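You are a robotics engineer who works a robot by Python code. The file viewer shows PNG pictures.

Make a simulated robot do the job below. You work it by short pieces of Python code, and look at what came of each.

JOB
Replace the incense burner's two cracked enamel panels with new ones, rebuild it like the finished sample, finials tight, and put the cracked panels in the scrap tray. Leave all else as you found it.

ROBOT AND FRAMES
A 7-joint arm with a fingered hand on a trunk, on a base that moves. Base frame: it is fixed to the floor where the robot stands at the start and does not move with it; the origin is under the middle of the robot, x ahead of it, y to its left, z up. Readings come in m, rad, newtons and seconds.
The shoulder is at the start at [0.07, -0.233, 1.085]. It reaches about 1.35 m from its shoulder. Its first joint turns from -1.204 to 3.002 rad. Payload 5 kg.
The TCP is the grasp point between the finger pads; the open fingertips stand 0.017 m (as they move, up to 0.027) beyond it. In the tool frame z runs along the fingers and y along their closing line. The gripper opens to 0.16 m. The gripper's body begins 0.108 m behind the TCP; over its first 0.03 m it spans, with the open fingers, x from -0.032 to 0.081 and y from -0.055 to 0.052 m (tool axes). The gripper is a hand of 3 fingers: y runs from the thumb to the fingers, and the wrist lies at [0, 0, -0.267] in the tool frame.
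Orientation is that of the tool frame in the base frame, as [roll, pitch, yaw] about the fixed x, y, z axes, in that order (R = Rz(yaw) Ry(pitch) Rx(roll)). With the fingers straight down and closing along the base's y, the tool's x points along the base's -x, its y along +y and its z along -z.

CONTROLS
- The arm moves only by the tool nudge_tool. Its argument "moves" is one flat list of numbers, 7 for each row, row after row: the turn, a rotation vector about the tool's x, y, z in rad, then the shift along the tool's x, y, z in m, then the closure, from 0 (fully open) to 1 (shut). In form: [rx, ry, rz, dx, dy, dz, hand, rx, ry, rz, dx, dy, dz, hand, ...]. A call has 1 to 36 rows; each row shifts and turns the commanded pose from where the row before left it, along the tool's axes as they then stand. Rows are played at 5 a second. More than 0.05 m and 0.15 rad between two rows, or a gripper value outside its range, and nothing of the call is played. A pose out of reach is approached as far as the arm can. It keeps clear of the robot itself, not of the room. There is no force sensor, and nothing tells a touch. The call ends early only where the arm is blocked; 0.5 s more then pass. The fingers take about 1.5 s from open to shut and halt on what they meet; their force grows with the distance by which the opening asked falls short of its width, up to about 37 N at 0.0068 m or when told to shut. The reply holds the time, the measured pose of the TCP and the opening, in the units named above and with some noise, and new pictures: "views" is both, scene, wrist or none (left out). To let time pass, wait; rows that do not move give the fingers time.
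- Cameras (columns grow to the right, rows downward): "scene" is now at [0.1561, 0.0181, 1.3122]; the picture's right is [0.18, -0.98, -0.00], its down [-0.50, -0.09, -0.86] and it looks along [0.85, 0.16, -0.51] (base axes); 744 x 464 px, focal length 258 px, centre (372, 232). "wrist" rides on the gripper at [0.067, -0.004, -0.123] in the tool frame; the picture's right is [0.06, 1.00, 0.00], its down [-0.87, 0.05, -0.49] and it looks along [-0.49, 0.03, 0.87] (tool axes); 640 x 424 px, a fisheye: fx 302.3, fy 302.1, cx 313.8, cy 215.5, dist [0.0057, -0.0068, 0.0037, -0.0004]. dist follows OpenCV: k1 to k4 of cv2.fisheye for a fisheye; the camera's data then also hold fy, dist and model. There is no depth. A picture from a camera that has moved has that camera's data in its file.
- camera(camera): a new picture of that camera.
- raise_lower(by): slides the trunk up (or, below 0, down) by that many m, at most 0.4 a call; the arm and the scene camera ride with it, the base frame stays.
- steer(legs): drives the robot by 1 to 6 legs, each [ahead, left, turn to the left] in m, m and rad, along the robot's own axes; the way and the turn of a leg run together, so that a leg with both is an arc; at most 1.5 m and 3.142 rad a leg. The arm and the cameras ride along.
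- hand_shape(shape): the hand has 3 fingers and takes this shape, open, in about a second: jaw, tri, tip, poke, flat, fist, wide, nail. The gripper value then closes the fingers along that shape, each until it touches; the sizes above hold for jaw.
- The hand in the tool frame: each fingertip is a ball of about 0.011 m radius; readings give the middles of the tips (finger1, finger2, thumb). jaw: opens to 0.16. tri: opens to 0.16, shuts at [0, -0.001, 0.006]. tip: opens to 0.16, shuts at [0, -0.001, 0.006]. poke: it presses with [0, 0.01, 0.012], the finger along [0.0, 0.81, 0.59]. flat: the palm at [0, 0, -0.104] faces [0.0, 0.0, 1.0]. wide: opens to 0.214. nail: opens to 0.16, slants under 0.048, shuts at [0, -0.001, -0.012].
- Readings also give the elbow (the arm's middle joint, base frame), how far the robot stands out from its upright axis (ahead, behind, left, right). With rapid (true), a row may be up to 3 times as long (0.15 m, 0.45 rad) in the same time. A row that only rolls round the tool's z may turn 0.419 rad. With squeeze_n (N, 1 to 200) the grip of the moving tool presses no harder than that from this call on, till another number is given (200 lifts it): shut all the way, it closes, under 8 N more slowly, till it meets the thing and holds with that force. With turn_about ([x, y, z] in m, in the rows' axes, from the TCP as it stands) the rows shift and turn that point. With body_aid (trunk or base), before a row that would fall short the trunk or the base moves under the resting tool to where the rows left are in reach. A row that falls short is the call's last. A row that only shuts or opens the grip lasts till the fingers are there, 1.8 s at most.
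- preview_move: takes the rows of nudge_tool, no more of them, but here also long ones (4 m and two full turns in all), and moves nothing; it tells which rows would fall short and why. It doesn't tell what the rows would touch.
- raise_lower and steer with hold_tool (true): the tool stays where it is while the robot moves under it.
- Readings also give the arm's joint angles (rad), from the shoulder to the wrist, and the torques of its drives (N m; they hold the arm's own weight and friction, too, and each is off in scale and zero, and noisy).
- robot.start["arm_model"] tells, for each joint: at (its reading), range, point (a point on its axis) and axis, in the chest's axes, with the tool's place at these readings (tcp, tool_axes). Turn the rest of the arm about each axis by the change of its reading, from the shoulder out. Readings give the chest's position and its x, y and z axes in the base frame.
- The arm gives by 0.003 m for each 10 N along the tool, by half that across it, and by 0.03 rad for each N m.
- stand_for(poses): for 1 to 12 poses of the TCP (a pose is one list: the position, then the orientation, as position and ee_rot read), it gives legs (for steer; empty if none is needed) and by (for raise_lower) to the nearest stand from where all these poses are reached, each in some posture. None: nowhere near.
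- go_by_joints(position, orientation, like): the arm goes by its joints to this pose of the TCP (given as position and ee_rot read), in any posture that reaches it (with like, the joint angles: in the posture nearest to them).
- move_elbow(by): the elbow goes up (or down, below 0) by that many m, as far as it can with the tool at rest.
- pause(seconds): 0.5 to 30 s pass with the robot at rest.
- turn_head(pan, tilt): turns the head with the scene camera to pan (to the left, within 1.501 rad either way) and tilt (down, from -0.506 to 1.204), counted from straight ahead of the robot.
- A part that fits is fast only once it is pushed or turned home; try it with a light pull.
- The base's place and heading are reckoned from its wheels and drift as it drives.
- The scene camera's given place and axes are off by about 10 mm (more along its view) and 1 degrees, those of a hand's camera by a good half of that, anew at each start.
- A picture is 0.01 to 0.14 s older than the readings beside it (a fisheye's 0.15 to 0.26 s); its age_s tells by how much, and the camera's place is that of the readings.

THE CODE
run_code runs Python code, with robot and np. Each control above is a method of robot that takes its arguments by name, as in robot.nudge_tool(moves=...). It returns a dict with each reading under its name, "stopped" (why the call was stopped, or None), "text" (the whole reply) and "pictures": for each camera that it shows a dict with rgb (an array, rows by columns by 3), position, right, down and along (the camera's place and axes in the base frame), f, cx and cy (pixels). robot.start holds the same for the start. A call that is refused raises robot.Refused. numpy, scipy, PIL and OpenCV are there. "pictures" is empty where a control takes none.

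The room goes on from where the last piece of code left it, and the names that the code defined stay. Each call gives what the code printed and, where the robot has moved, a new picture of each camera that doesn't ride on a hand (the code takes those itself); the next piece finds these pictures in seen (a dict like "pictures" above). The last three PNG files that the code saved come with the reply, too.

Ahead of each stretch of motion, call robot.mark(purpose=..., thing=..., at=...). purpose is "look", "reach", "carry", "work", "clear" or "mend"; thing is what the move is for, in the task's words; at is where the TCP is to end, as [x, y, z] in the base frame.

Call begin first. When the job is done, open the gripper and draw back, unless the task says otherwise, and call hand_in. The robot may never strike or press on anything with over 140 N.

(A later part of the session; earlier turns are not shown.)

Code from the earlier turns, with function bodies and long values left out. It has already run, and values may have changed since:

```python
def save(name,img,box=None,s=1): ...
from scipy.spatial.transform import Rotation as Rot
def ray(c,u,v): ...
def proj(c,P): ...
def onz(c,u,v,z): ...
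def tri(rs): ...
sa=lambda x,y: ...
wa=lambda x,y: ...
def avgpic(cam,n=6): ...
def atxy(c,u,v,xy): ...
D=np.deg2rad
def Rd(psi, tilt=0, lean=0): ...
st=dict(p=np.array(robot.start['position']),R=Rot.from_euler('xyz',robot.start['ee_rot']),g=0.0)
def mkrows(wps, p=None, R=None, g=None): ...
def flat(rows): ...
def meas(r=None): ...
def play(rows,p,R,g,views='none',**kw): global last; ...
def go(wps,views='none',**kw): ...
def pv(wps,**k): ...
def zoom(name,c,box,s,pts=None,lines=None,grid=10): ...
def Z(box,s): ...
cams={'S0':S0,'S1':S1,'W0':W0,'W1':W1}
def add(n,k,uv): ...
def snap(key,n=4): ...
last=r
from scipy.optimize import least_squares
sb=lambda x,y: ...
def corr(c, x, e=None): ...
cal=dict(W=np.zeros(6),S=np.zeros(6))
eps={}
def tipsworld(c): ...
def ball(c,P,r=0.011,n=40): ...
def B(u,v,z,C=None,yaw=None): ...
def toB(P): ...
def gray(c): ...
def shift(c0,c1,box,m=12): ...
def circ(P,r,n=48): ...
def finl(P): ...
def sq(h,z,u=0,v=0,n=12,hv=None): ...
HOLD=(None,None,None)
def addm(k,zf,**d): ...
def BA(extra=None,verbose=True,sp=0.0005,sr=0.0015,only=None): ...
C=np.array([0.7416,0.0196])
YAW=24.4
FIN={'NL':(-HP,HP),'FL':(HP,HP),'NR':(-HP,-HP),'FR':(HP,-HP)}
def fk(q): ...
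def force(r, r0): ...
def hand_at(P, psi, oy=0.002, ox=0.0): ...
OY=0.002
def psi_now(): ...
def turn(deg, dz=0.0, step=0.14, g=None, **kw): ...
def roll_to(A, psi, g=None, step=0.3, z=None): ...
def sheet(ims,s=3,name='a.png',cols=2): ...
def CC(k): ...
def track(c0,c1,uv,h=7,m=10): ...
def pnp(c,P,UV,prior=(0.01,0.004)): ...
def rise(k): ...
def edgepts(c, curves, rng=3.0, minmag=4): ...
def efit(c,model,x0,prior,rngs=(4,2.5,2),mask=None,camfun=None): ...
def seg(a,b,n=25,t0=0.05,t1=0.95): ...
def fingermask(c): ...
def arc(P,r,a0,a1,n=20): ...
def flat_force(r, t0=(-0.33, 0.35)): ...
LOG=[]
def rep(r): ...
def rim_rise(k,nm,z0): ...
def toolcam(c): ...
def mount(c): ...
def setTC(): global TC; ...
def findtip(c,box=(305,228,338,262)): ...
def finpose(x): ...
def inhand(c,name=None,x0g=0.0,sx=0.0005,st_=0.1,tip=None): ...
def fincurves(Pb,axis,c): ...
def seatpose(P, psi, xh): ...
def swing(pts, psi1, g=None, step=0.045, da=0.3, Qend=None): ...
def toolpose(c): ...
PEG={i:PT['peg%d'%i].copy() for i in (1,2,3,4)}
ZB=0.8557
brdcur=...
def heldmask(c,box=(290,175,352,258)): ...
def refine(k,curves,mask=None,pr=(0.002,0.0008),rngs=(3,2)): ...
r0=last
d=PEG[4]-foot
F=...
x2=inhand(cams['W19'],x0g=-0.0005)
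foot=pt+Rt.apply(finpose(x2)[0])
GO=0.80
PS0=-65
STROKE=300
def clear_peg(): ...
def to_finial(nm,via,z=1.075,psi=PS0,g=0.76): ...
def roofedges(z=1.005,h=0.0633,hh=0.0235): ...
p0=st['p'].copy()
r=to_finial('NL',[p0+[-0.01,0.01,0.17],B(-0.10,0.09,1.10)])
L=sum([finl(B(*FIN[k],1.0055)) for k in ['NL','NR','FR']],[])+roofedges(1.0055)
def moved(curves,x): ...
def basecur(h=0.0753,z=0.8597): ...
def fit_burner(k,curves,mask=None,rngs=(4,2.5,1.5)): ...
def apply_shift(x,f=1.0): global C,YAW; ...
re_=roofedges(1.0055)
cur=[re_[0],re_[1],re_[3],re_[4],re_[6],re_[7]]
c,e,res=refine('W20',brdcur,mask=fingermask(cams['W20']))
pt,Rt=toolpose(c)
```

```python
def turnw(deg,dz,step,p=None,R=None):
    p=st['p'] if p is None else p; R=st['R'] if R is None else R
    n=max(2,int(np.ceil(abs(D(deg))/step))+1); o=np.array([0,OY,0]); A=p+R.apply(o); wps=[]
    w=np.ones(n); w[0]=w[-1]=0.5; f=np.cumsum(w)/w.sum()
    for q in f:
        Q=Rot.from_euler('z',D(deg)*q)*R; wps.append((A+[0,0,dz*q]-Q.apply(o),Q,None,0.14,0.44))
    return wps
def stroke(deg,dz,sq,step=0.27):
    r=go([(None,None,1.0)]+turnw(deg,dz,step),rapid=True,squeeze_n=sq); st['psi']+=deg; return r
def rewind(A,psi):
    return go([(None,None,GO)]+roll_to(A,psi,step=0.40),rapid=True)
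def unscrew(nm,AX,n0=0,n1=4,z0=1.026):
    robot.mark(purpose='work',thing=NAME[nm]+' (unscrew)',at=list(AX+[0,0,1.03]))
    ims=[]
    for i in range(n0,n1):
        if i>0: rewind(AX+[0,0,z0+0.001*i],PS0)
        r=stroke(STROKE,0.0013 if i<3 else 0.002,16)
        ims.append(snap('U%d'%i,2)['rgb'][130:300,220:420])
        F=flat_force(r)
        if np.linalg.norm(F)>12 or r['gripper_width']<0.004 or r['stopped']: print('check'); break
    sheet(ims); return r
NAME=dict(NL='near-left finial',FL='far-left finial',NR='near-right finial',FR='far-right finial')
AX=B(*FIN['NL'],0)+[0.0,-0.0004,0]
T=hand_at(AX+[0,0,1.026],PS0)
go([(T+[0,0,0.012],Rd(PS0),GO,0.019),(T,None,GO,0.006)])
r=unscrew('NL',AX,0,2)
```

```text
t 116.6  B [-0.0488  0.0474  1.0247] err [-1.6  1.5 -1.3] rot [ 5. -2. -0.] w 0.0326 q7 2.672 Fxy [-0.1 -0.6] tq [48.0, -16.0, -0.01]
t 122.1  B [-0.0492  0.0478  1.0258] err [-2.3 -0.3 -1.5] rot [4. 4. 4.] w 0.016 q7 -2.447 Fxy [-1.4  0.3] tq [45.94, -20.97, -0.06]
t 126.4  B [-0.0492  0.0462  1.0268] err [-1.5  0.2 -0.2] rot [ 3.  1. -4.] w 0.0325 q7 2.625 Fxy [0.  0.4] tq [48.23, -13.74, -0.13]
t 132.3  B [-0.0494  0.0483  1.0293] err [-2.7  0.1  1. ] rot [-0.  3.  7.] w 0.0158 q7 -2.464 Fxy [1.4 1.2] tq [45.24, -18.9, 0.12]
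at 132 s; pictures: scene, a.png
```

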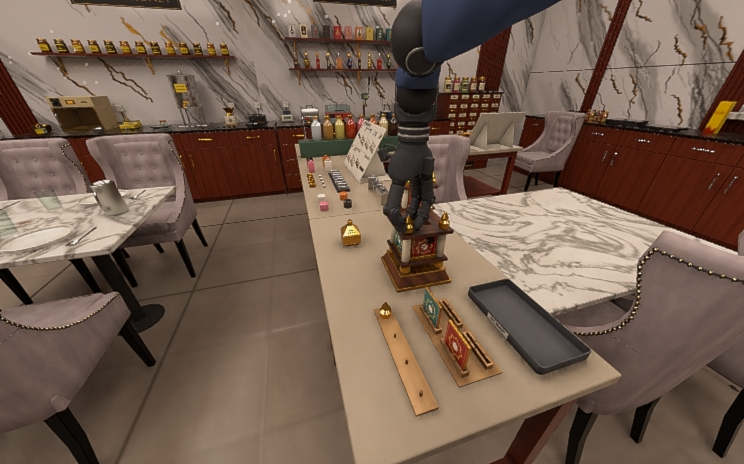

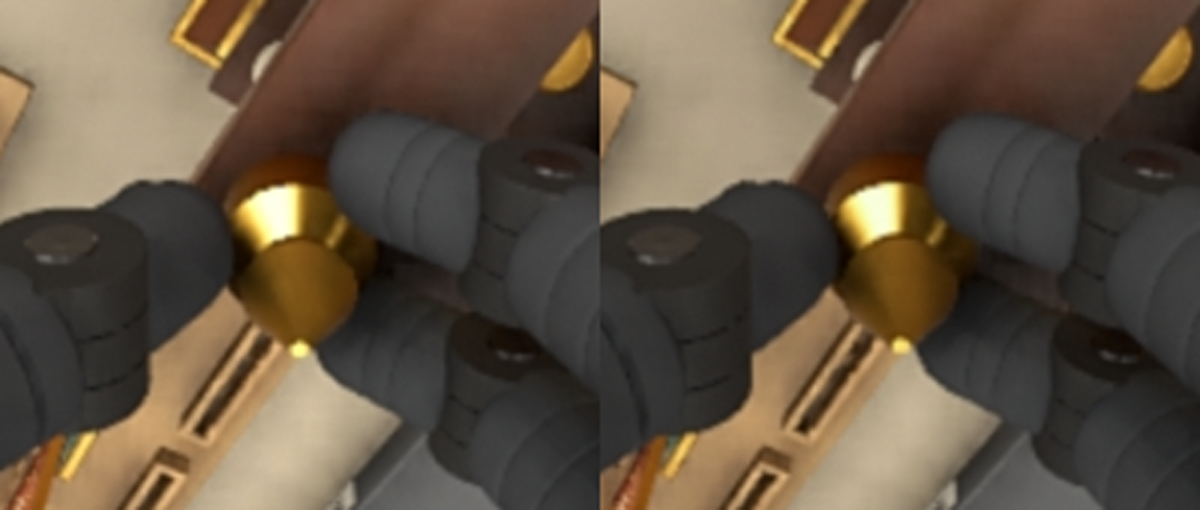

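```python
def unscrew(nm,AX,n0=0,n1=4,z0=1.026):
    robot.mark(purpose='work',thing=NAME[nm]+' (unscrew)',at=list(AX+[0,0,1.028]))
    ims=[]
    for i in range(n0,n1):
        if i>0: rewind(AX+[0,0,z0],PS0)
        r=stroke(STROKE,0.0013 if i<3 else 0.002,16)
        ims.append(snap('U%d'%i,2)['rgb'][130:300,220:420])
        F=flat_force(r)
        if np.linalg.norm(F)>12 or r['gripper_width']<0.004 or r['stopped']: print('check'); return None
    sheet(ims); return r
def liftoff(nm):
    r0=last
    robot.mark(purpose='carry',thing=NAME[nm],at=list(st['p']+[0,0,0.04]))
    r=go([(st['p']+[0,0,0.004],None,None,0.002)]); F=force(r,r0); dz=r['position'][2]-r0['position'][2]; print('lift',F.round(1),dz)
    if F[2]<-4.5: return False
    r=go([(st['p']+[0,0,0.012],None,None,0.004),(st['p']+[0,0,0.03],None,None,0.012)]); print(force(r,r0).round(1))
    return True
r=unscrew('NL',AX,2,4)
ok=r is not None and liftoff('NL'); print(ok)
c=snap('W21'); xh=inhand(c,'b.png',x0g=-0.0005); print((xh*1000).round(1))
```

```text
t 136.7  B [-0.0491  0.0454  1.028 ] err [-1.1 -0.4  2. ] rot [ 1.  3. -4.] w 0.0327 q7 2.621 Fxy [-0.2  0. ] tq [48.82, -13.58, -0.06]
t 142.2  B [-0.0487  0.0483  1.0278] err [-2.   0.4  0.5] rot [ 6. -2.  1.] w 0.0149 q7 -2.438 Fxy [0.4 2.3] tq [44.84, -19.95, -0.05]
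t 146.6  B [-0.0498  0.0469  1.0267] err [-2.3  0.6  0.7] rot [ 0. -5. -7.] w 0.0323 q7 2.628 Fxy [-0.1  0.1] tq [49.43, -14.04, -0.11]
t 152.0  B [-0.0482  0.0488  1.0285] err [-1.7  1.   0.5] rot [4. 2. 2.] w 0.0146 q7 -2.454 Fxy [1.2 3.8] tq [47.15, -19.58, -0.05]
t 152.6  B [-0.0488  0.0481  1.0288] err [-2.   0.1 -3.2] rot [5. 3. 1.] w 0.0147 q7 -2.452 Fxy [0.7 5.3] tq [51.8, -23.59, -0.07]
lift [-0.5  0.6 -9. ] 0.00029999999999996696
False
[-0.6  3.  13.7  1.5  4. ]
at 153 s; pictures: scene, a.png, b.png
```

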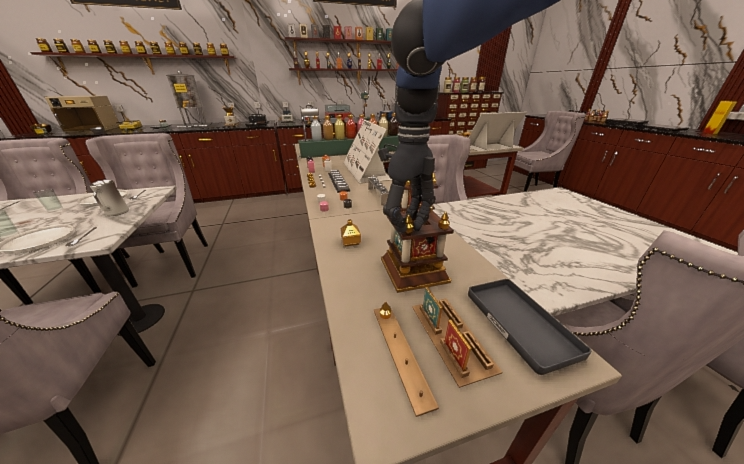

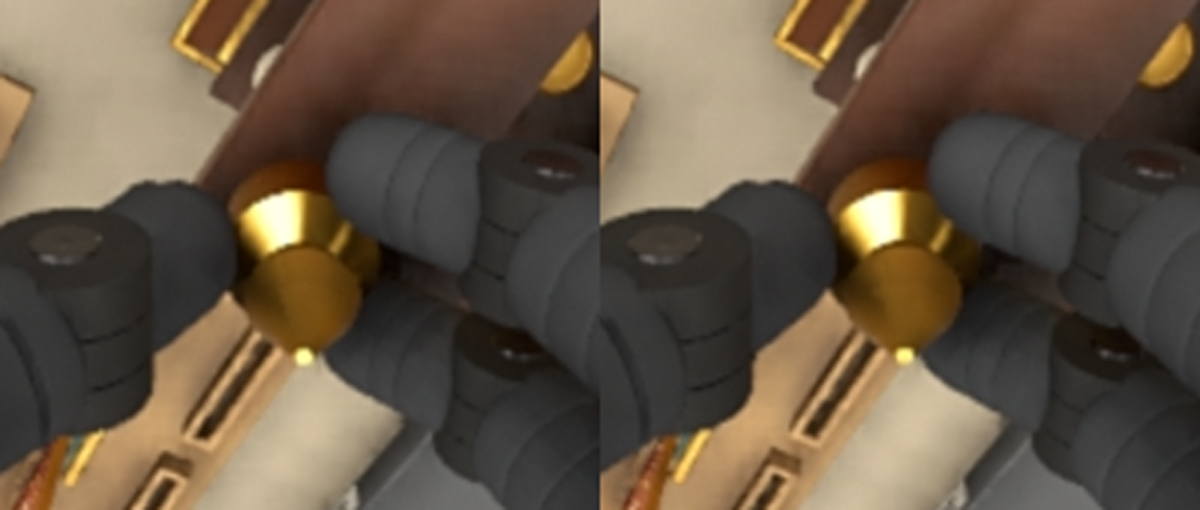

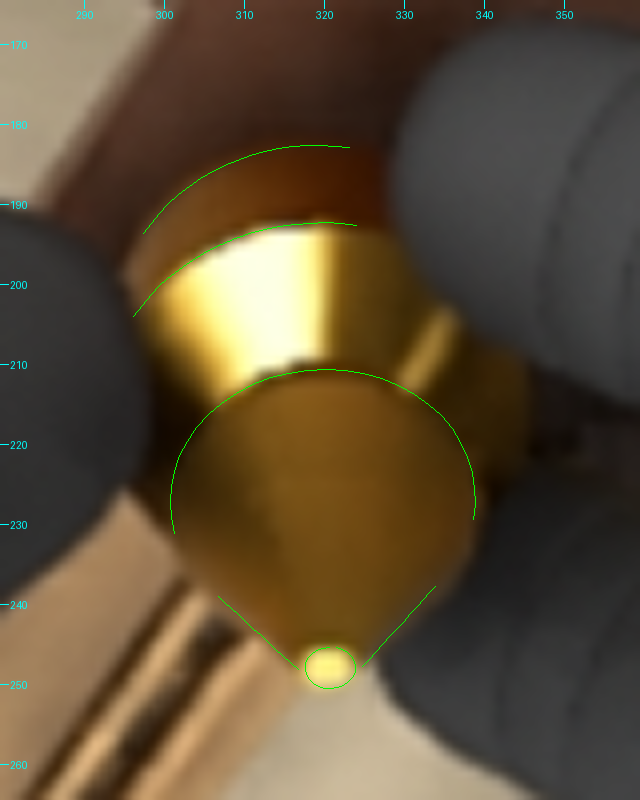

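```python
robot.mark(purpose='work',thing=NAME['NL']+' (unscrew)',at=list(AX+[0,0,1.03]))
go([(st['p']-[0,0,0.004],None,None)])
rewind(AX+[0,0,1.0265],PS0)
r=stroke(120,0.003,16); c=snap('tmp',2); print((inhand(c,x0g=-0.0005)*1000).round(1))
for i in range(3):
    r=go(turnw(70,0.0004,0.27),rapid=True); st['psi']+=70
    c=snap('tmp',2); x=inhand(c,x0g=-0.0005); print(st['psi']-PS0+1200,(x*1000).round(1))
    if abs(x[4])>0.02: break
```

```text
t 153.2  B [-0.0478  0.0474  1.0296] err [-0.8 -0.1  1.6] rot [ 7.  1. -3.] w 0.015 q7 -2.449 Fxy [-1.   1.7] tq [45.8, -20.92, 0.03]
t 157.6  B [-0.0496  0.0465  1.0287] err [-2.   0.4  2.2] rot [ 3.  1. -8.] w 0.0314 q7 2.623 Fxy [0.4 0.1] tq [49.56, -14.52, -0.12]
t 160.8  B [-0.0465  0.0425  1.0298] err [-0.9 -1.7  0.3] rot [ 3.  7. -1.] w 0.0132 q7 0.618 Fxy [ 0.3 -4.9] tq [50.01, -20.53, -0.03]
[-0.4  2.1 10.9 30.1 71.2]
t 162.5  B [-0.0445  0.045   1.0293] err [-0.1 -0.9 -0.6] rot [-3.  1.  3.] w 0.0128 q7 -0.543 Fxy [ 5.2 -3.7] tq [48.32, -18.64, 0.01]
1390 [-0.4  3.3 13.3  3.2 -8.2]
t 164.0  B [-0.0468  0.0493  1.0306] err [-1.9  1.3  0.3] rot [3. 2. 1.] w 0.0126 q7 -1.761 Fxy [2.7 4.9] tq [47.79, -18.0, 0.04]
1460 [-0.7  3.1 13.7 10.7  4.4]
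t 165.5  B [-0.0491  0.0476  1.0326] err [-1.8  0.5  1.9] rot [6. 2. 3.] w 0.0126 q7 -2.923 Fxy [-0.9  0.4] tq [41.53, -20.19, 0.02]
1530 [ -0.4   3.6  13.  -24.7  22.5]
at 165 s; pictures: scene
```

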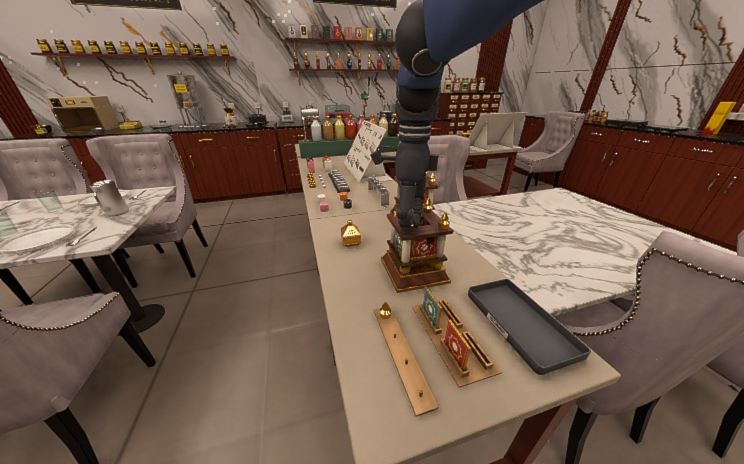

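```python
ok=liftoff('NL'); print(ok)
def pegcurves(P,c,r=0.0024,z0=None):
    z0=ZB if z0 is None else z0
    v=(c['position']-P)*[1,1,0]; a=np.degrees(np.arctan2(v[1],v[0])); b=np.array([P[0],P[1],z0])
    out=[arc(b,r,a-70,a+70,8)]
    for s in (-90,90):
        u=np.array([np.cos(D(a+s)),np.sin(D(a+s)),0]); out.append(seg(b+r*u,P+r*u,6,0.1,0.8))
    return out
def hover_peg(i,xh,psi,via,h=0.006):
    Pp,Qp=seatpose(PEG[i]+[0,0,h],psi,xh); Pp=Pp-OFFP
    robot.mark(purpose='carry',thing=CUR,at=list(Pp-[0,0,h+0.011]))
    r=go(swing(via+[Pp+[0,0,0.10],Pp+[0,0,0.012]],psi,Qend=Qp,step=0.04,da=0.28)+[(Pp,Qp,None,0.006),HOLD,HOLD],rapid=True)
def align_peg(i,key,xh,free):
    snap(key); c=corr(cams[key],cal['W'])
    cur=brdcur+sum([pegcurves(PEG[j],c) for j in free if j!=i],[])
    c,e,res=refine(key,cur); x2=inhand(cams[key],x0g=-0.0005)
    pt,Rt=toolpose(c); foot=pt+Rt.apply(finpose((xh+x2)/2)[0])
    print('cam',(e*1000).round(1),round(res,2),'inhand',(x2*1000).round(1),'foot-peg mm',((foot-PEG[i])*1000).round(1))
    zoom('a.png',c,(190,0,450,330),3,lines=cur,pts=list(PEG.values()))
    return foot
OFFP=np.array([-0.0018,0.0009,0.0005])
if ok:
    CUR=NAME['NL']; c=snap('W22'); xh=inhand(c,'b.png',x0g=-0.0005); print((xh*1000).round(1))
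    hover_peg(3,xh,46,[B(-0.10,0.10,1.08)])
    foot=align_peg(3,'W23',xh,[1,2,3])
```

```text
t 166.1  B [-0.0488  0.0473  1.0367] err [-1.4  0.3  2. ] rot [7. 2. 0.] w 0.0125 q7 -2.923 Fxy [-2.4  1.4] tq [41.78, -21.45, 0.01]
lift [-1.4 -0.2 -0.4] 0.0040999999999999925
t 167.4  B [-0.0494  0.0465  1.0658] err [-1.6 -0.7  1.1] rot [ 7. -0. -2.] w 0.0125 q7 -2.943 Fxy [ 0.1 -0.2] tq [40.28, -20.46, -0.12]
[ 0.4 -1.2  1.2]
True
[ -0.7   3.8  13.7 -18.4  19.6]
t 172.0  B [-0.2059  0.1164  0.8951] err [-2.4 -0.9  3.8] rot [ 4. -1. -1.] w 0.0129 q7 1.173 Fxy [-0.  -0.4] tq [43.35, -12.13, -0.07]
cam [ -0.2 -11.4  -1.8  -0.5  -0.2  -0.6] 0.14 inhand [  -0.8    3.6   12.3 -101.7  137.7] foot-peg mm [-1.5 -2.5  9.1]
at 172 s; pictures: scene, b.png, a.png
```

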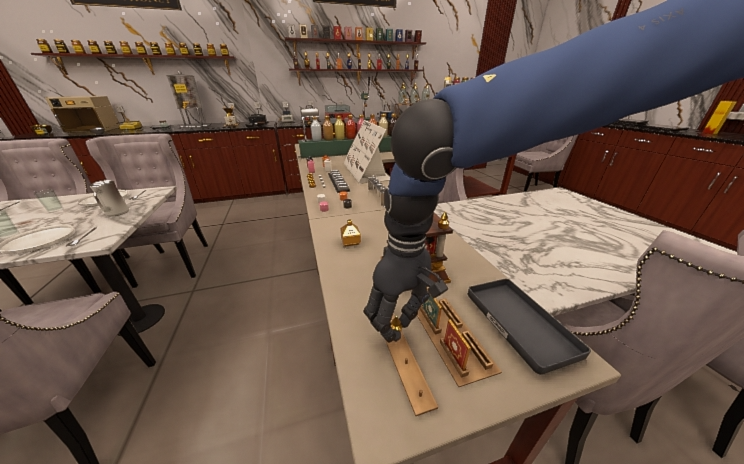

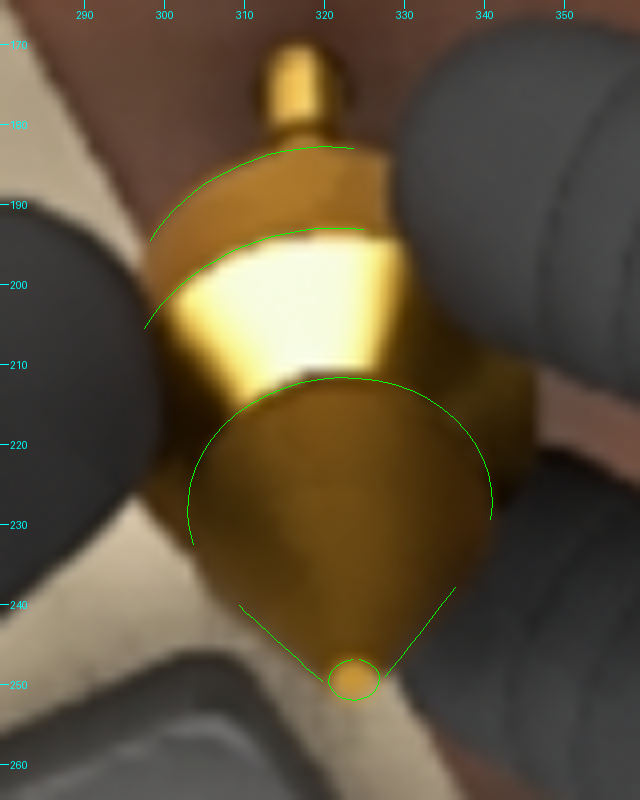

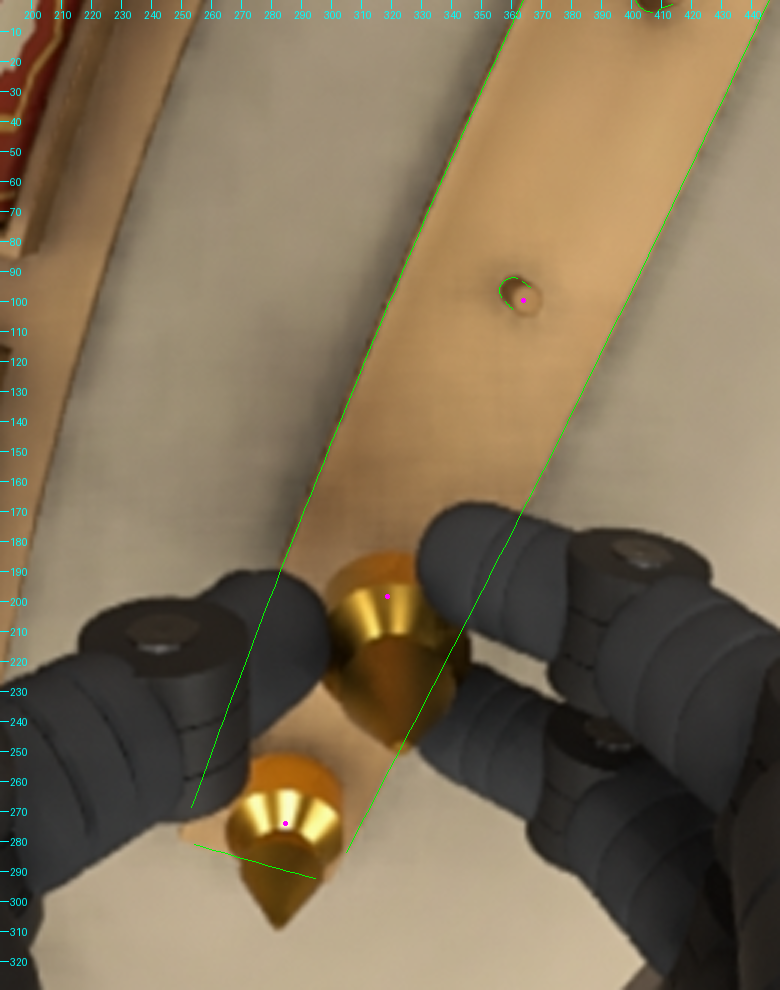

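```python
def inhand2(c,x1,name=None,x0g=-0.0005):
    c=toolcam(c); x=np.array(x1,float); x0=np.array([x0g,0.003,0.014,0,0]); pr=np.array([0.0005,0.001,0.003,0.1,0.1])
    for rng in (2.5,1.5):
        E=edgepts(c,fincurves(*finpose(x),c),rng)
        def g(x): return np.concatenate([(((proj(c,L)-u)*n).sum(1))[ok]/0.5 for L,(u,n,ok) in zip(fincurves(*finpose(x),c),E)]+[(x-x0)/pr*2])
        x=least_squares(g,x,loss='soft_l1',x_scale=pr).x
    if name: zoom(name,c,(280,165,360,265),8,lines=fincurves(*finpose(x),c))
    return x
def align_peg(i,key,xh,free,new=True):
    if new: snap(key)
    c=corr(cams[key],cal['W'])
    cur=brdcur+sum([pegcurves(PEG[j],c) for j in free if j!=i],[])
    c,e,res=refine(key,cur); x2=inhand2(cams[key],xh)
    pt,Rt=toolpose(c); foot=pt+Rt.apply(finpose((xh+x2)/2)[0])
    print('cam',(e*1000).round(1),round(res,2),'inhand',(x2*1000).round(1),'foot-peg mm',((foot-PEG[i])*1000).round(1))
    zoom('a.png',c,(190,0,450,330),3,lines=cur,pts=list(PEG.values()))
    return foot
def insert_peg(i,foot):
    r0=last; d=PEG[i]-foot; p=st['p'].copy()
    r=go([(p+[d[0],d[1],d[2]+0.002],None,None,0.005),(p+[d[0],d[1],d[2]-0.005],None,None,0.0035)]); F=force(r,r0); print(F.round(1))
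    if F[2]>4.5: return False
    r=go([(st['p']+[0,0,-0.005],None,None,0.003)]); F=force(r,r0); print(F.round(1))
    return True
foot=align_peg(3,'W23',xh,[1,2,3],new=False)
ok=insert_peg(3,foot); print(ok)
foot=align_peg(3,'W24',xh,[1,2,3])
```

```text
cam [ -0.2 -11.4  -1.8  -0.5  -0.2  -0.6] 0.14 inhand [-1.1  3.5 13.5 10.9 21.9] foot-peg mm [-1.4 -1.4  8.5]
t 173.1  B [-0.2033  0.1169  0.88  ] err [-1.6 -0.6  2.2] rot [ 3.  1. -3.] w 0.0129 q7 1.173 Fxy [ 0.2 -0.8] tq [45.14, -10.28, 0.01]
[ 1.4  0.2 -1.5]
t 173.8  B [-0.2024  0.1168  0.8751] err [-0.8 -0.4  2.3] rot [ 3.  1. -3.] w 0.0129 q7 1.171 Fxy [-1.6 -1.4] tq [44.35, -12.33, -0.01]
[-0.9 -0.9 -0.7]
True
cam [-0.1 -6.4 -0.5  0.2 -0.7  0.4] 0.09 inhand [ -0.9   3.6  13.3 -19.   15.7] foot-peg mm [ 0.5  0.8 -9.2]
at 174 s; pictures: scene, a.png
```

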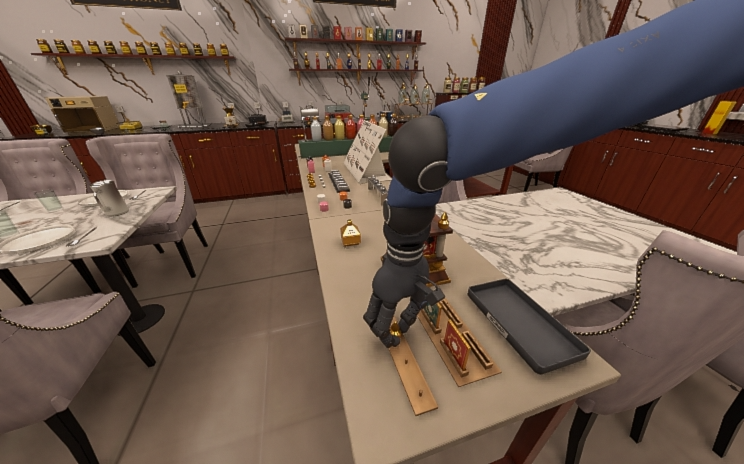

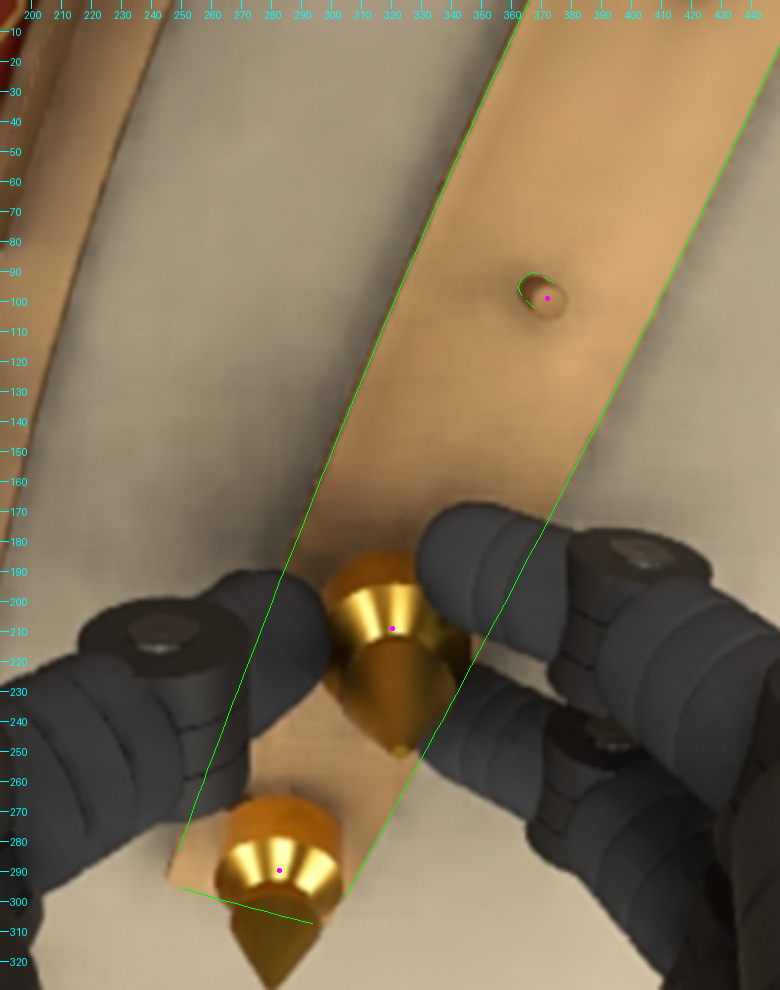

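```python
robot.mark(purpose='clear',thing=CUR,at=list(st['p']+[0,0,0.05]))
go([(st['p']-[0,0,0.001],None,None),(None,None,GO)])
robot.mark(purpose='reach',thing=NAME['NR'],at=list(B(*FIN['NR'],1.026)))
p0=st['p'].copy()
go([(p0+[0,0,0.07],None,None,0.025)])
PS0=-72; STROKE=315
r=to_finial('NR',[p0+[0.0,0.0,0.17],B(-0.11,0.02,1.11)],psi=PS0,g=GO)
snap('W25'); save('w.png',cams['W25']['rgb'],None,2)
def aim(nm,key):
    # the commanded place that puts the grasp centre over this finial, from the picture
    c=CC(key); m=fingermask(c)
    f=lambda x: fincurves(B(*FIN[nm],1.0055)+[x[0],x[1],0],np.array([0,0,1.]),c)[1:4]
    x,sd,res=efit(c,f,[0,0],[0.004,0.004],rngs=(5,3,2))
    pt,Rt=toolpose(c); off=pt-st['p']
    print('finial shift',(x*1000).round(1),round(res,2),'hand-cmd',(off*1000).round(1))
    zoom('a.png',c,(270,130,370,230),7,lines=f(x))
    return B(*FIN[nm],0)+[x[0]-off[0],x[1]-off[1],0]
AX=aim('NR','W25'); print(toB(AX))
```

```text
t 175.5  B [-0.2031  0.1194  0.8745] err [-2.5  1.7  2.7] rot [ 3.  1. -3.] w 0.0336 q7 1.175 Fxy [ 0.4 -0.7] tq [42.75, -9.9, 0.03]
t 176.6  B [-0.2037  0.1182  0.9453] err [-2.5  0.4  3.5] rot [ 5. -0. -2.] w 0.0316 q7 1.154 Fxy [-0.2 -0.4] tq [41.33, -12.92, -0.16]
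t 179.7  B [-0.0518 -0.0449  1.0761] err [-3.9 -1.1  1.1] rot [-1.  2. -4.] w 0.0316 q7 2.597 Fxy [-0.2 -0.2] tq [47.29, -16.89, 0.0]
finial shift [ 1.  -1.6] 0.43 hand-cmd [-1.2 -0.9  1.7]
[-0.0441 -0.0474  0.    ]
at 180 s; pictures: scene, w.png, a.png
```

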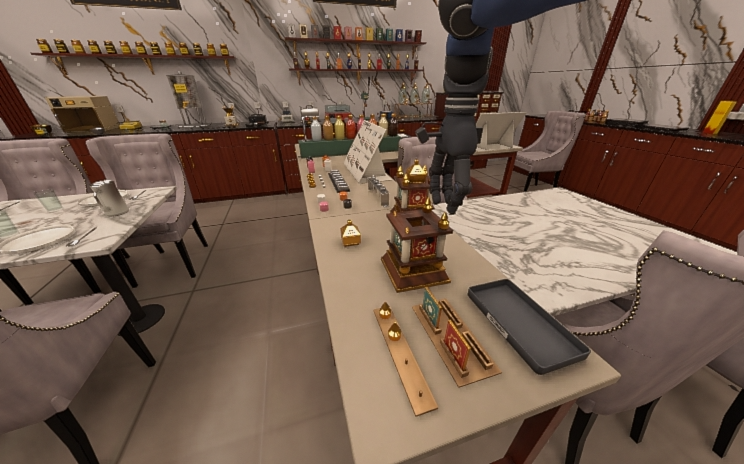

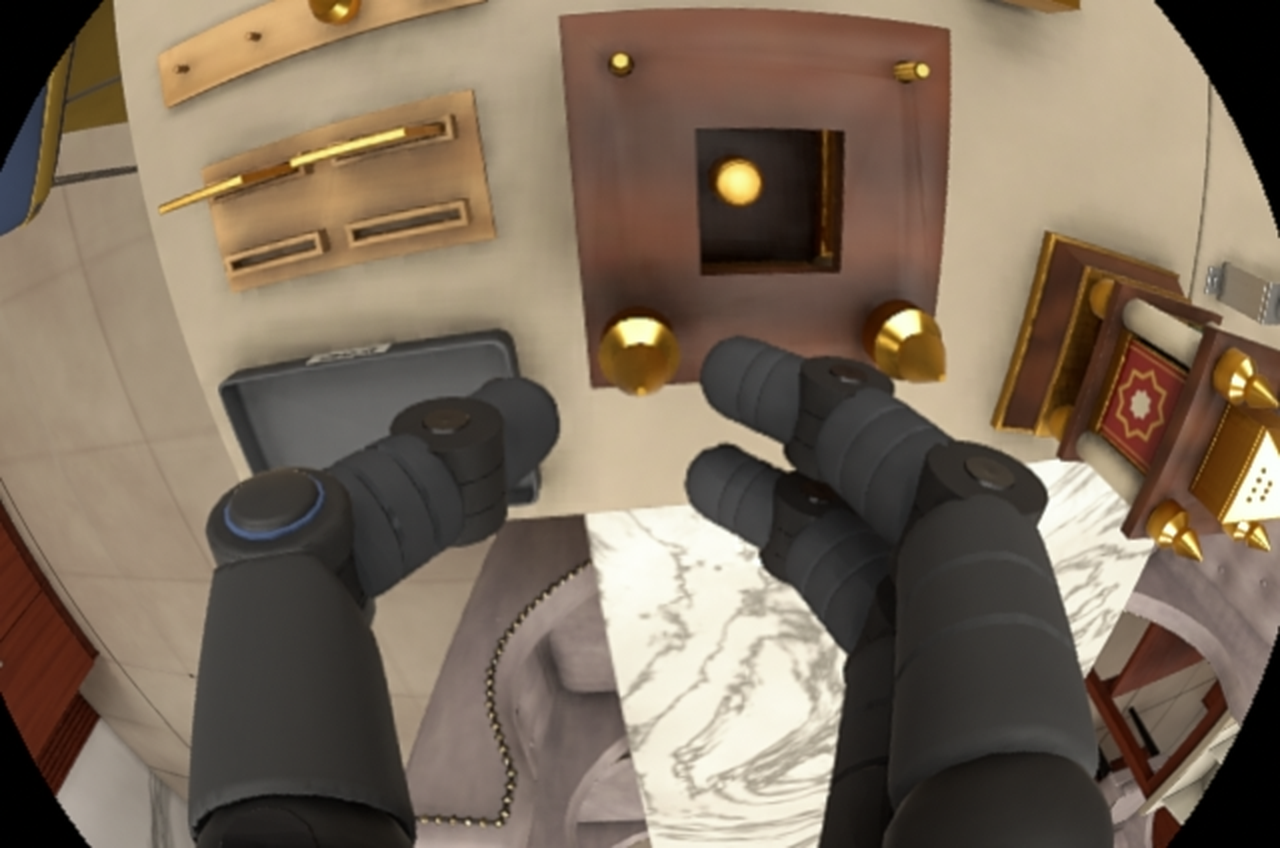

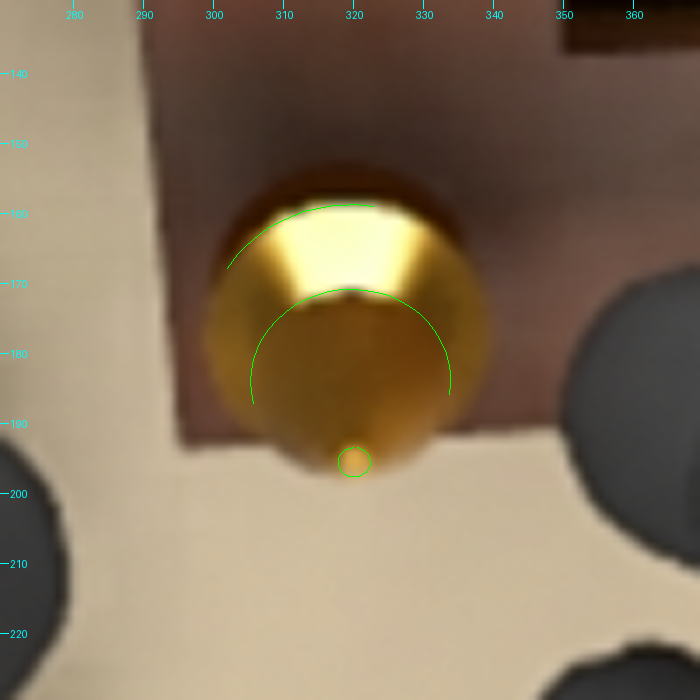

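```python
def descend(AX,zt=1.0262):
    T=hand_at(AX+[0,0,zt],PS0); bias=np.clip(last['position'][2]-st['p'][2],-0.002,0.003)*0.7
    r=go([(T+[0,0,0.012-bias],Rd(PS0),GO,0.019),(T-[0,0,bias],None,GO,0.006)])
    return zt-bias
def unscrew(nm,AX,z0,n0=0,n1=5):
    robot.mark(purpose='work',thing=NAME[nm]+' (unscrew)',at=list(AX+[0,0,1.028]))
    ims=[]; AX=AX.copy()
    for i in range(n0,n1):
        if i>0: rewind(AX+[0,0,z0+0.0003*i],PS0)
        r=stroke(STROKE,0.0013 if i<4 else 0.002,16)
        ims.append(snap('U%d'%i,2)['rgb'][130:300,220:420])
        F=flat_force(r); AX[:2]+=np.clip(F*0.0001,-0.0007,0.0007)
        if np.linalg.norm(F)>12 or r['gripper_width']<0.004 or r['stopped']: print('check'); sheet(ims,2,cols=3); return None
    sheet(ims,2,cols=3); return r
z0=descend(AX)
r=unscrew('NR',AX,z0)
ok=r is not None and liftoff('NR'); print(ok)
c=snap('W26'); xh=inhand(c,'b.png',x0g=-0.0005); print((xh*1000).round(1))
```

```text
t 180.8  B [-0.0487 -0.0451  1.027 ] err [-3.2  0.8  1.6] rot [-1.  2. -4.] w 0.0316 q7 2.648 Fxy [-0.2 -0.4] tq [48.54, -15.75, -0.07]
t 186.6  B [-0.0484 -0.0427  1.0276] err [-4.1  1.6  0.9] rot [6. 2. 2.] w 0.0148 q7 -2.765 Fxy [-4.4  7.1] tq [48.28, -22.73, 0.11]
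t 191.2  B [-0.0484 -0.0466  1.0286] err [-1.9 -1.1  2.9] rot [-1.  2. -3.] w 0.0327 q7 2.601 Fxy [-0.2  0.2] tq [49.72, -14.36, -0.23]
t 196.9  B [-0.0481 -0.0445  1.0288] err [-2.6 -0.6  1.8] rot [ 7.  2. -4.] w 0.0169 q7 -2.773 Fxy [-0.5 -0.3] tq [43.95, -18.39, -0.14]
t 201.5  B [-0.0499 -0.0469  1.0278] err [-3.1 -2.   1.8] rot [  1.  -0. -10.] w 0.0342 q7 2.599 Fxy [-0.1 -0.7] tq [49.86, -14.55, -0.13]
t 207.1  B [-0.0495 -0.0449  1.029 ] err [-3.7 -1.5  1.7] rot [5. 0. 0.] w 0.0145 q7 -2.759 Fxy [-1.3  2.4] tq [46.85, -19.94, -0.07]
t 211.8  B [-0.049  -0.0455  1.0299] err [-2.7 -0.6  3.6] rot [ 2.  1. -5.] w 0.0322 q7 2.602 Fxy [ 0.1 -0.5] tq [49.3, -14.57, -0.07]
t 217.4  B [-0.0493 -0.0428  1.03  ] err [-4.2  0.2  2.4] rot [-3.  3.  3.] w 0.0142 q7 -2.775 Fxy [-1.2  4.1] tq [47.48, -19.67, 0.14]
t 222.0  B [-0.0486 -0.0443  1.0286] err [-2.8  0.3  2. ] rot [ 2.  1. -3.] w 0.0334 q7 2.594 Fxy [-0.1 -0.3] tq [50.43, -13.31, -0.09]
t 227.7  B [-0.0492 -0.0419  1.031 ] err [-4.4  0.6  2.4] rot [1. 0. 0.] w 0.0173 q7 -2.782 Fxy [0.4 5.5] tq [46.54, -18.19, 0.09]
t 228.5  B [-0.05   -0.0423  1.0348] err [-5.  -0.1  2.2] rot [-1.  1. -1.] w 0.0155 q7 -2.784 Fxy [0.6 2.6] tq [46.2, -19.16, -0.08]
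lift [-0.  -2.7 -1.6] 0.0038000000000000256
t 230.0  B [-0.048  -0.043   1.0652] err [-2.8  0.1  2.6] rot [-1.  1. -1.] w 0.0156 q7 -2.812 Fxy [0.6 1. ] tq [45.76, -18.83, -0.13]
[-0.3 -3.6 -0.7]
True
[-1.1  3.  12.4 -9.7 24.7]
at 230 s; pictures: scene, a.png, b.png
```

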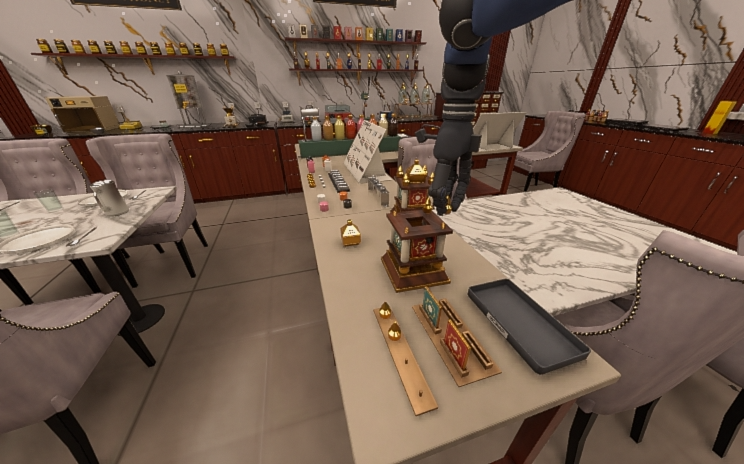

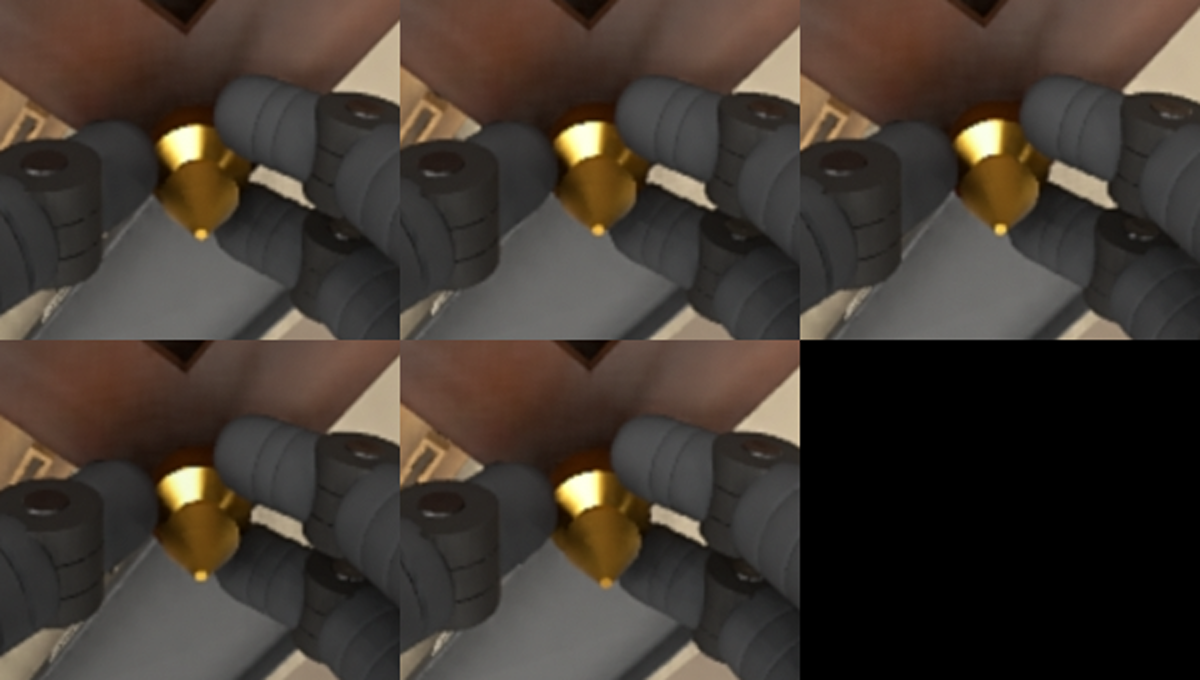

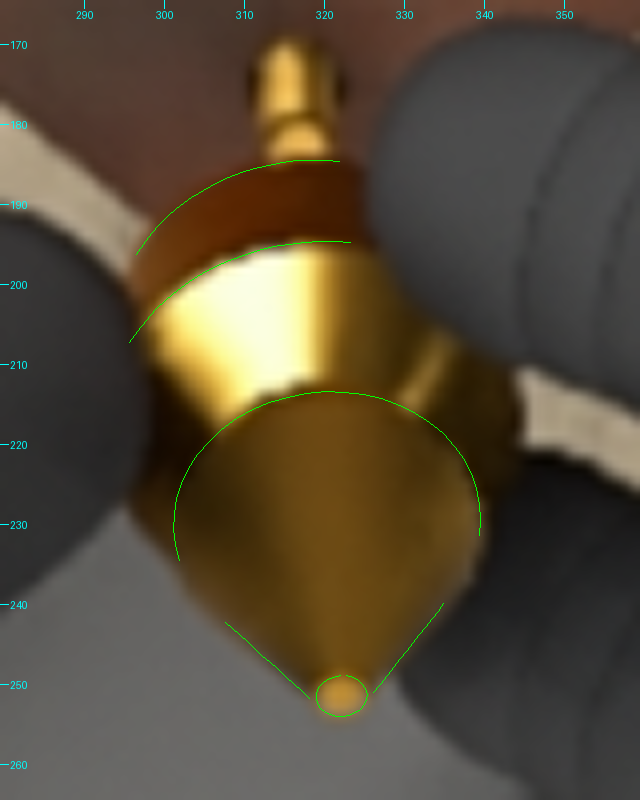

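```python
def resync(n=2):
    e=np.mean([np.array(l[3]['position'])-l[0] for l in LOG[-n:]],0); st['p']=st['p']+e
    for l in LOG[-6:]: l[0][:]+=e
    print('resync',(e*1000).round(1))
st['p']=st['p']+[-0.003,0,0.0025]; OFFP=np.zeros(3)
CUR=NAME['NR']
hover_peg(2,xh,46,[B(-0.13,0.02,1.08)])
foot=align_peg(2,'W27',xh,[1,2])
```

```text
t 234.3  B [-0.265   0.1161  0.8913] err [-0.8  0.9  0.8] rot [-1.  1. -3.] w 0.0155 q7 1.278 Fxy [ 0.4 -0.5] tq [41.03, -11.09, 0.0]
cam [-0.1 -6.3 -0.6 -1.  -0.1 -1.1] 0.21 inhand [ -1.9   2.8  14.1 -22.5  39.2] foot-peg mm [-1.   1.6  5.5]
at 234 s; pictures: scene, a.png
```

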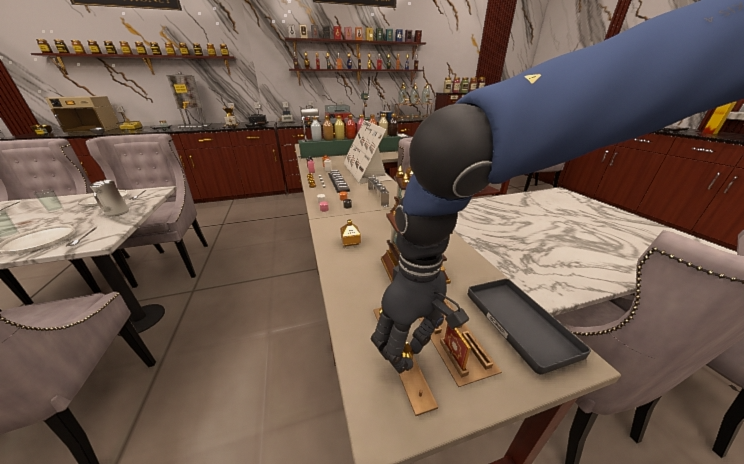

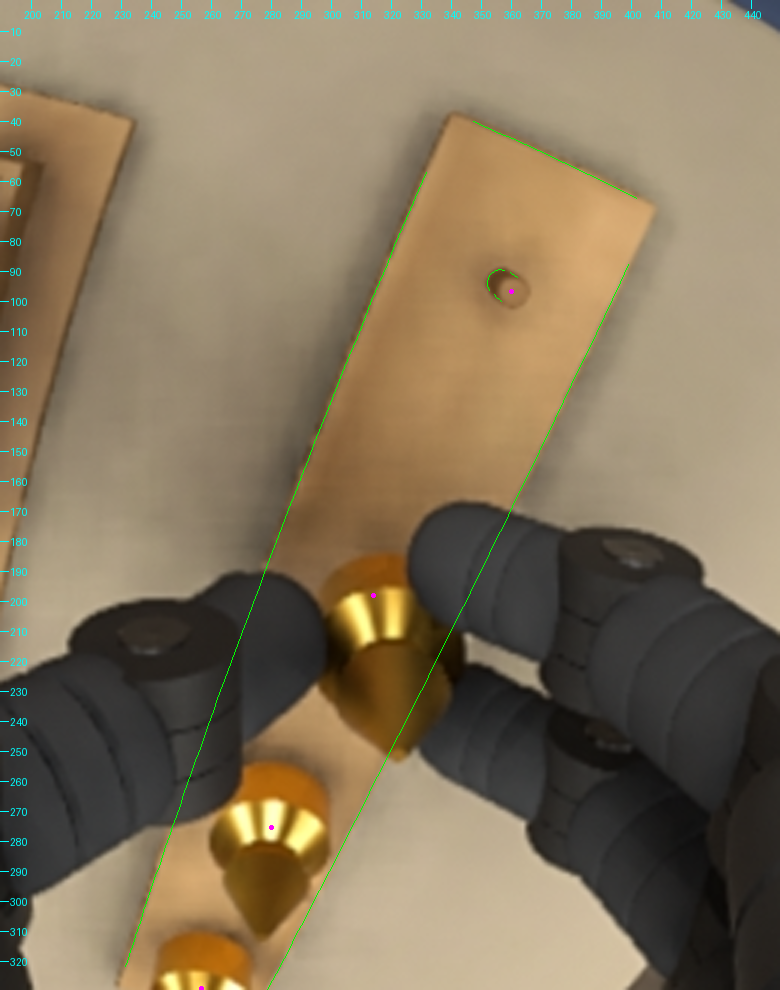

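```python
ok=insert_peg(2,foot); print(ok)
foot=align_peg(2,'W28',xh,[1,2])
if ok and foot[2]-PEG[2][2]<-0.007:
    robot.mark(purpose='clear',thing=CUR,at=list(st['p']+[0,0,0.07]))
    go([(None,None,GO)])
    robot.mark(purpose='reach',thing=NAME['FR'],at=list(B(*FIN['FR'],1.026)))
    p0=st['p'].copy()
    go([(p0+[0,0,0.07],None,None,0.025)])
    r=to_finial('FR',[p0+[0.0,0.0,0.17],B(-0.10,0.0,1.11)],psi=PS0,g=GO)
    snap('W29'); save('w.png',cams['W29']['rgb'],None,2)
    AX=aim('FR','W29'); print(toB(AX))
```

```text
t 235.4  B [-0.2636  0.1133  0.8812] err [0.6 0.5 1.2] rot [ 1.  3. -3.] w 0.0154 q7 1.274 Fxy [-0.4 -0.1] tq [41.09, -10.67, -0.09]
[-0.5  0.1  3.1]
t 236.0  B [-0.2639  0.114   0.8753] err [0.1 1.  0.3] rot [-1. -0. -4.] w 0.0154 q7 1.276 Fxy [-0.1 -0.5] tq [39.78, -9.39, -0.03]
[0.2 0.3 3.3]
True
cam [ 0.1 -7.5 -1.9 -0.3  0.8  0.9] 0.15 inhand [ -1.9   2.9  14.  -21.7  37.9] foot-peg mm [ 0.3  0.  -8.5]
t 237.2  B [-0.264   0.114   0.8753] err [0.  1.  0.3] rot [-1. -0. -4.] w 0.0332 q7 1.276 Fxy [ 0.4 -0.4] tq [41.21, -9.52, -0.03]
t 238.3  B [-0.2645  0.115   0.946 ] err [-0.9  1.6  1. ] rot [ 1.  0. -4.] w 0.0332 q7 1.251 Fxy [0.1 0.1] tq [38.26, -13.33, -0.03]
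t 241.9  B [ 0.0425 -0.0445  1.0759] err [-1.6  0.4  0.9] rot [ 4.  3. -3.] w 0.0332 q7 2.47 Fxy [0.7 0.6] tq [52.03, -17.42, -0.12]
finial shift [-1.8 -1. ] 0.27 hand-cmd [-1.6 -0.6  1.2]
[ 0.0455 -0.0461  0.    ]
at 242 s; pictures: scene, w.png, a.png
```

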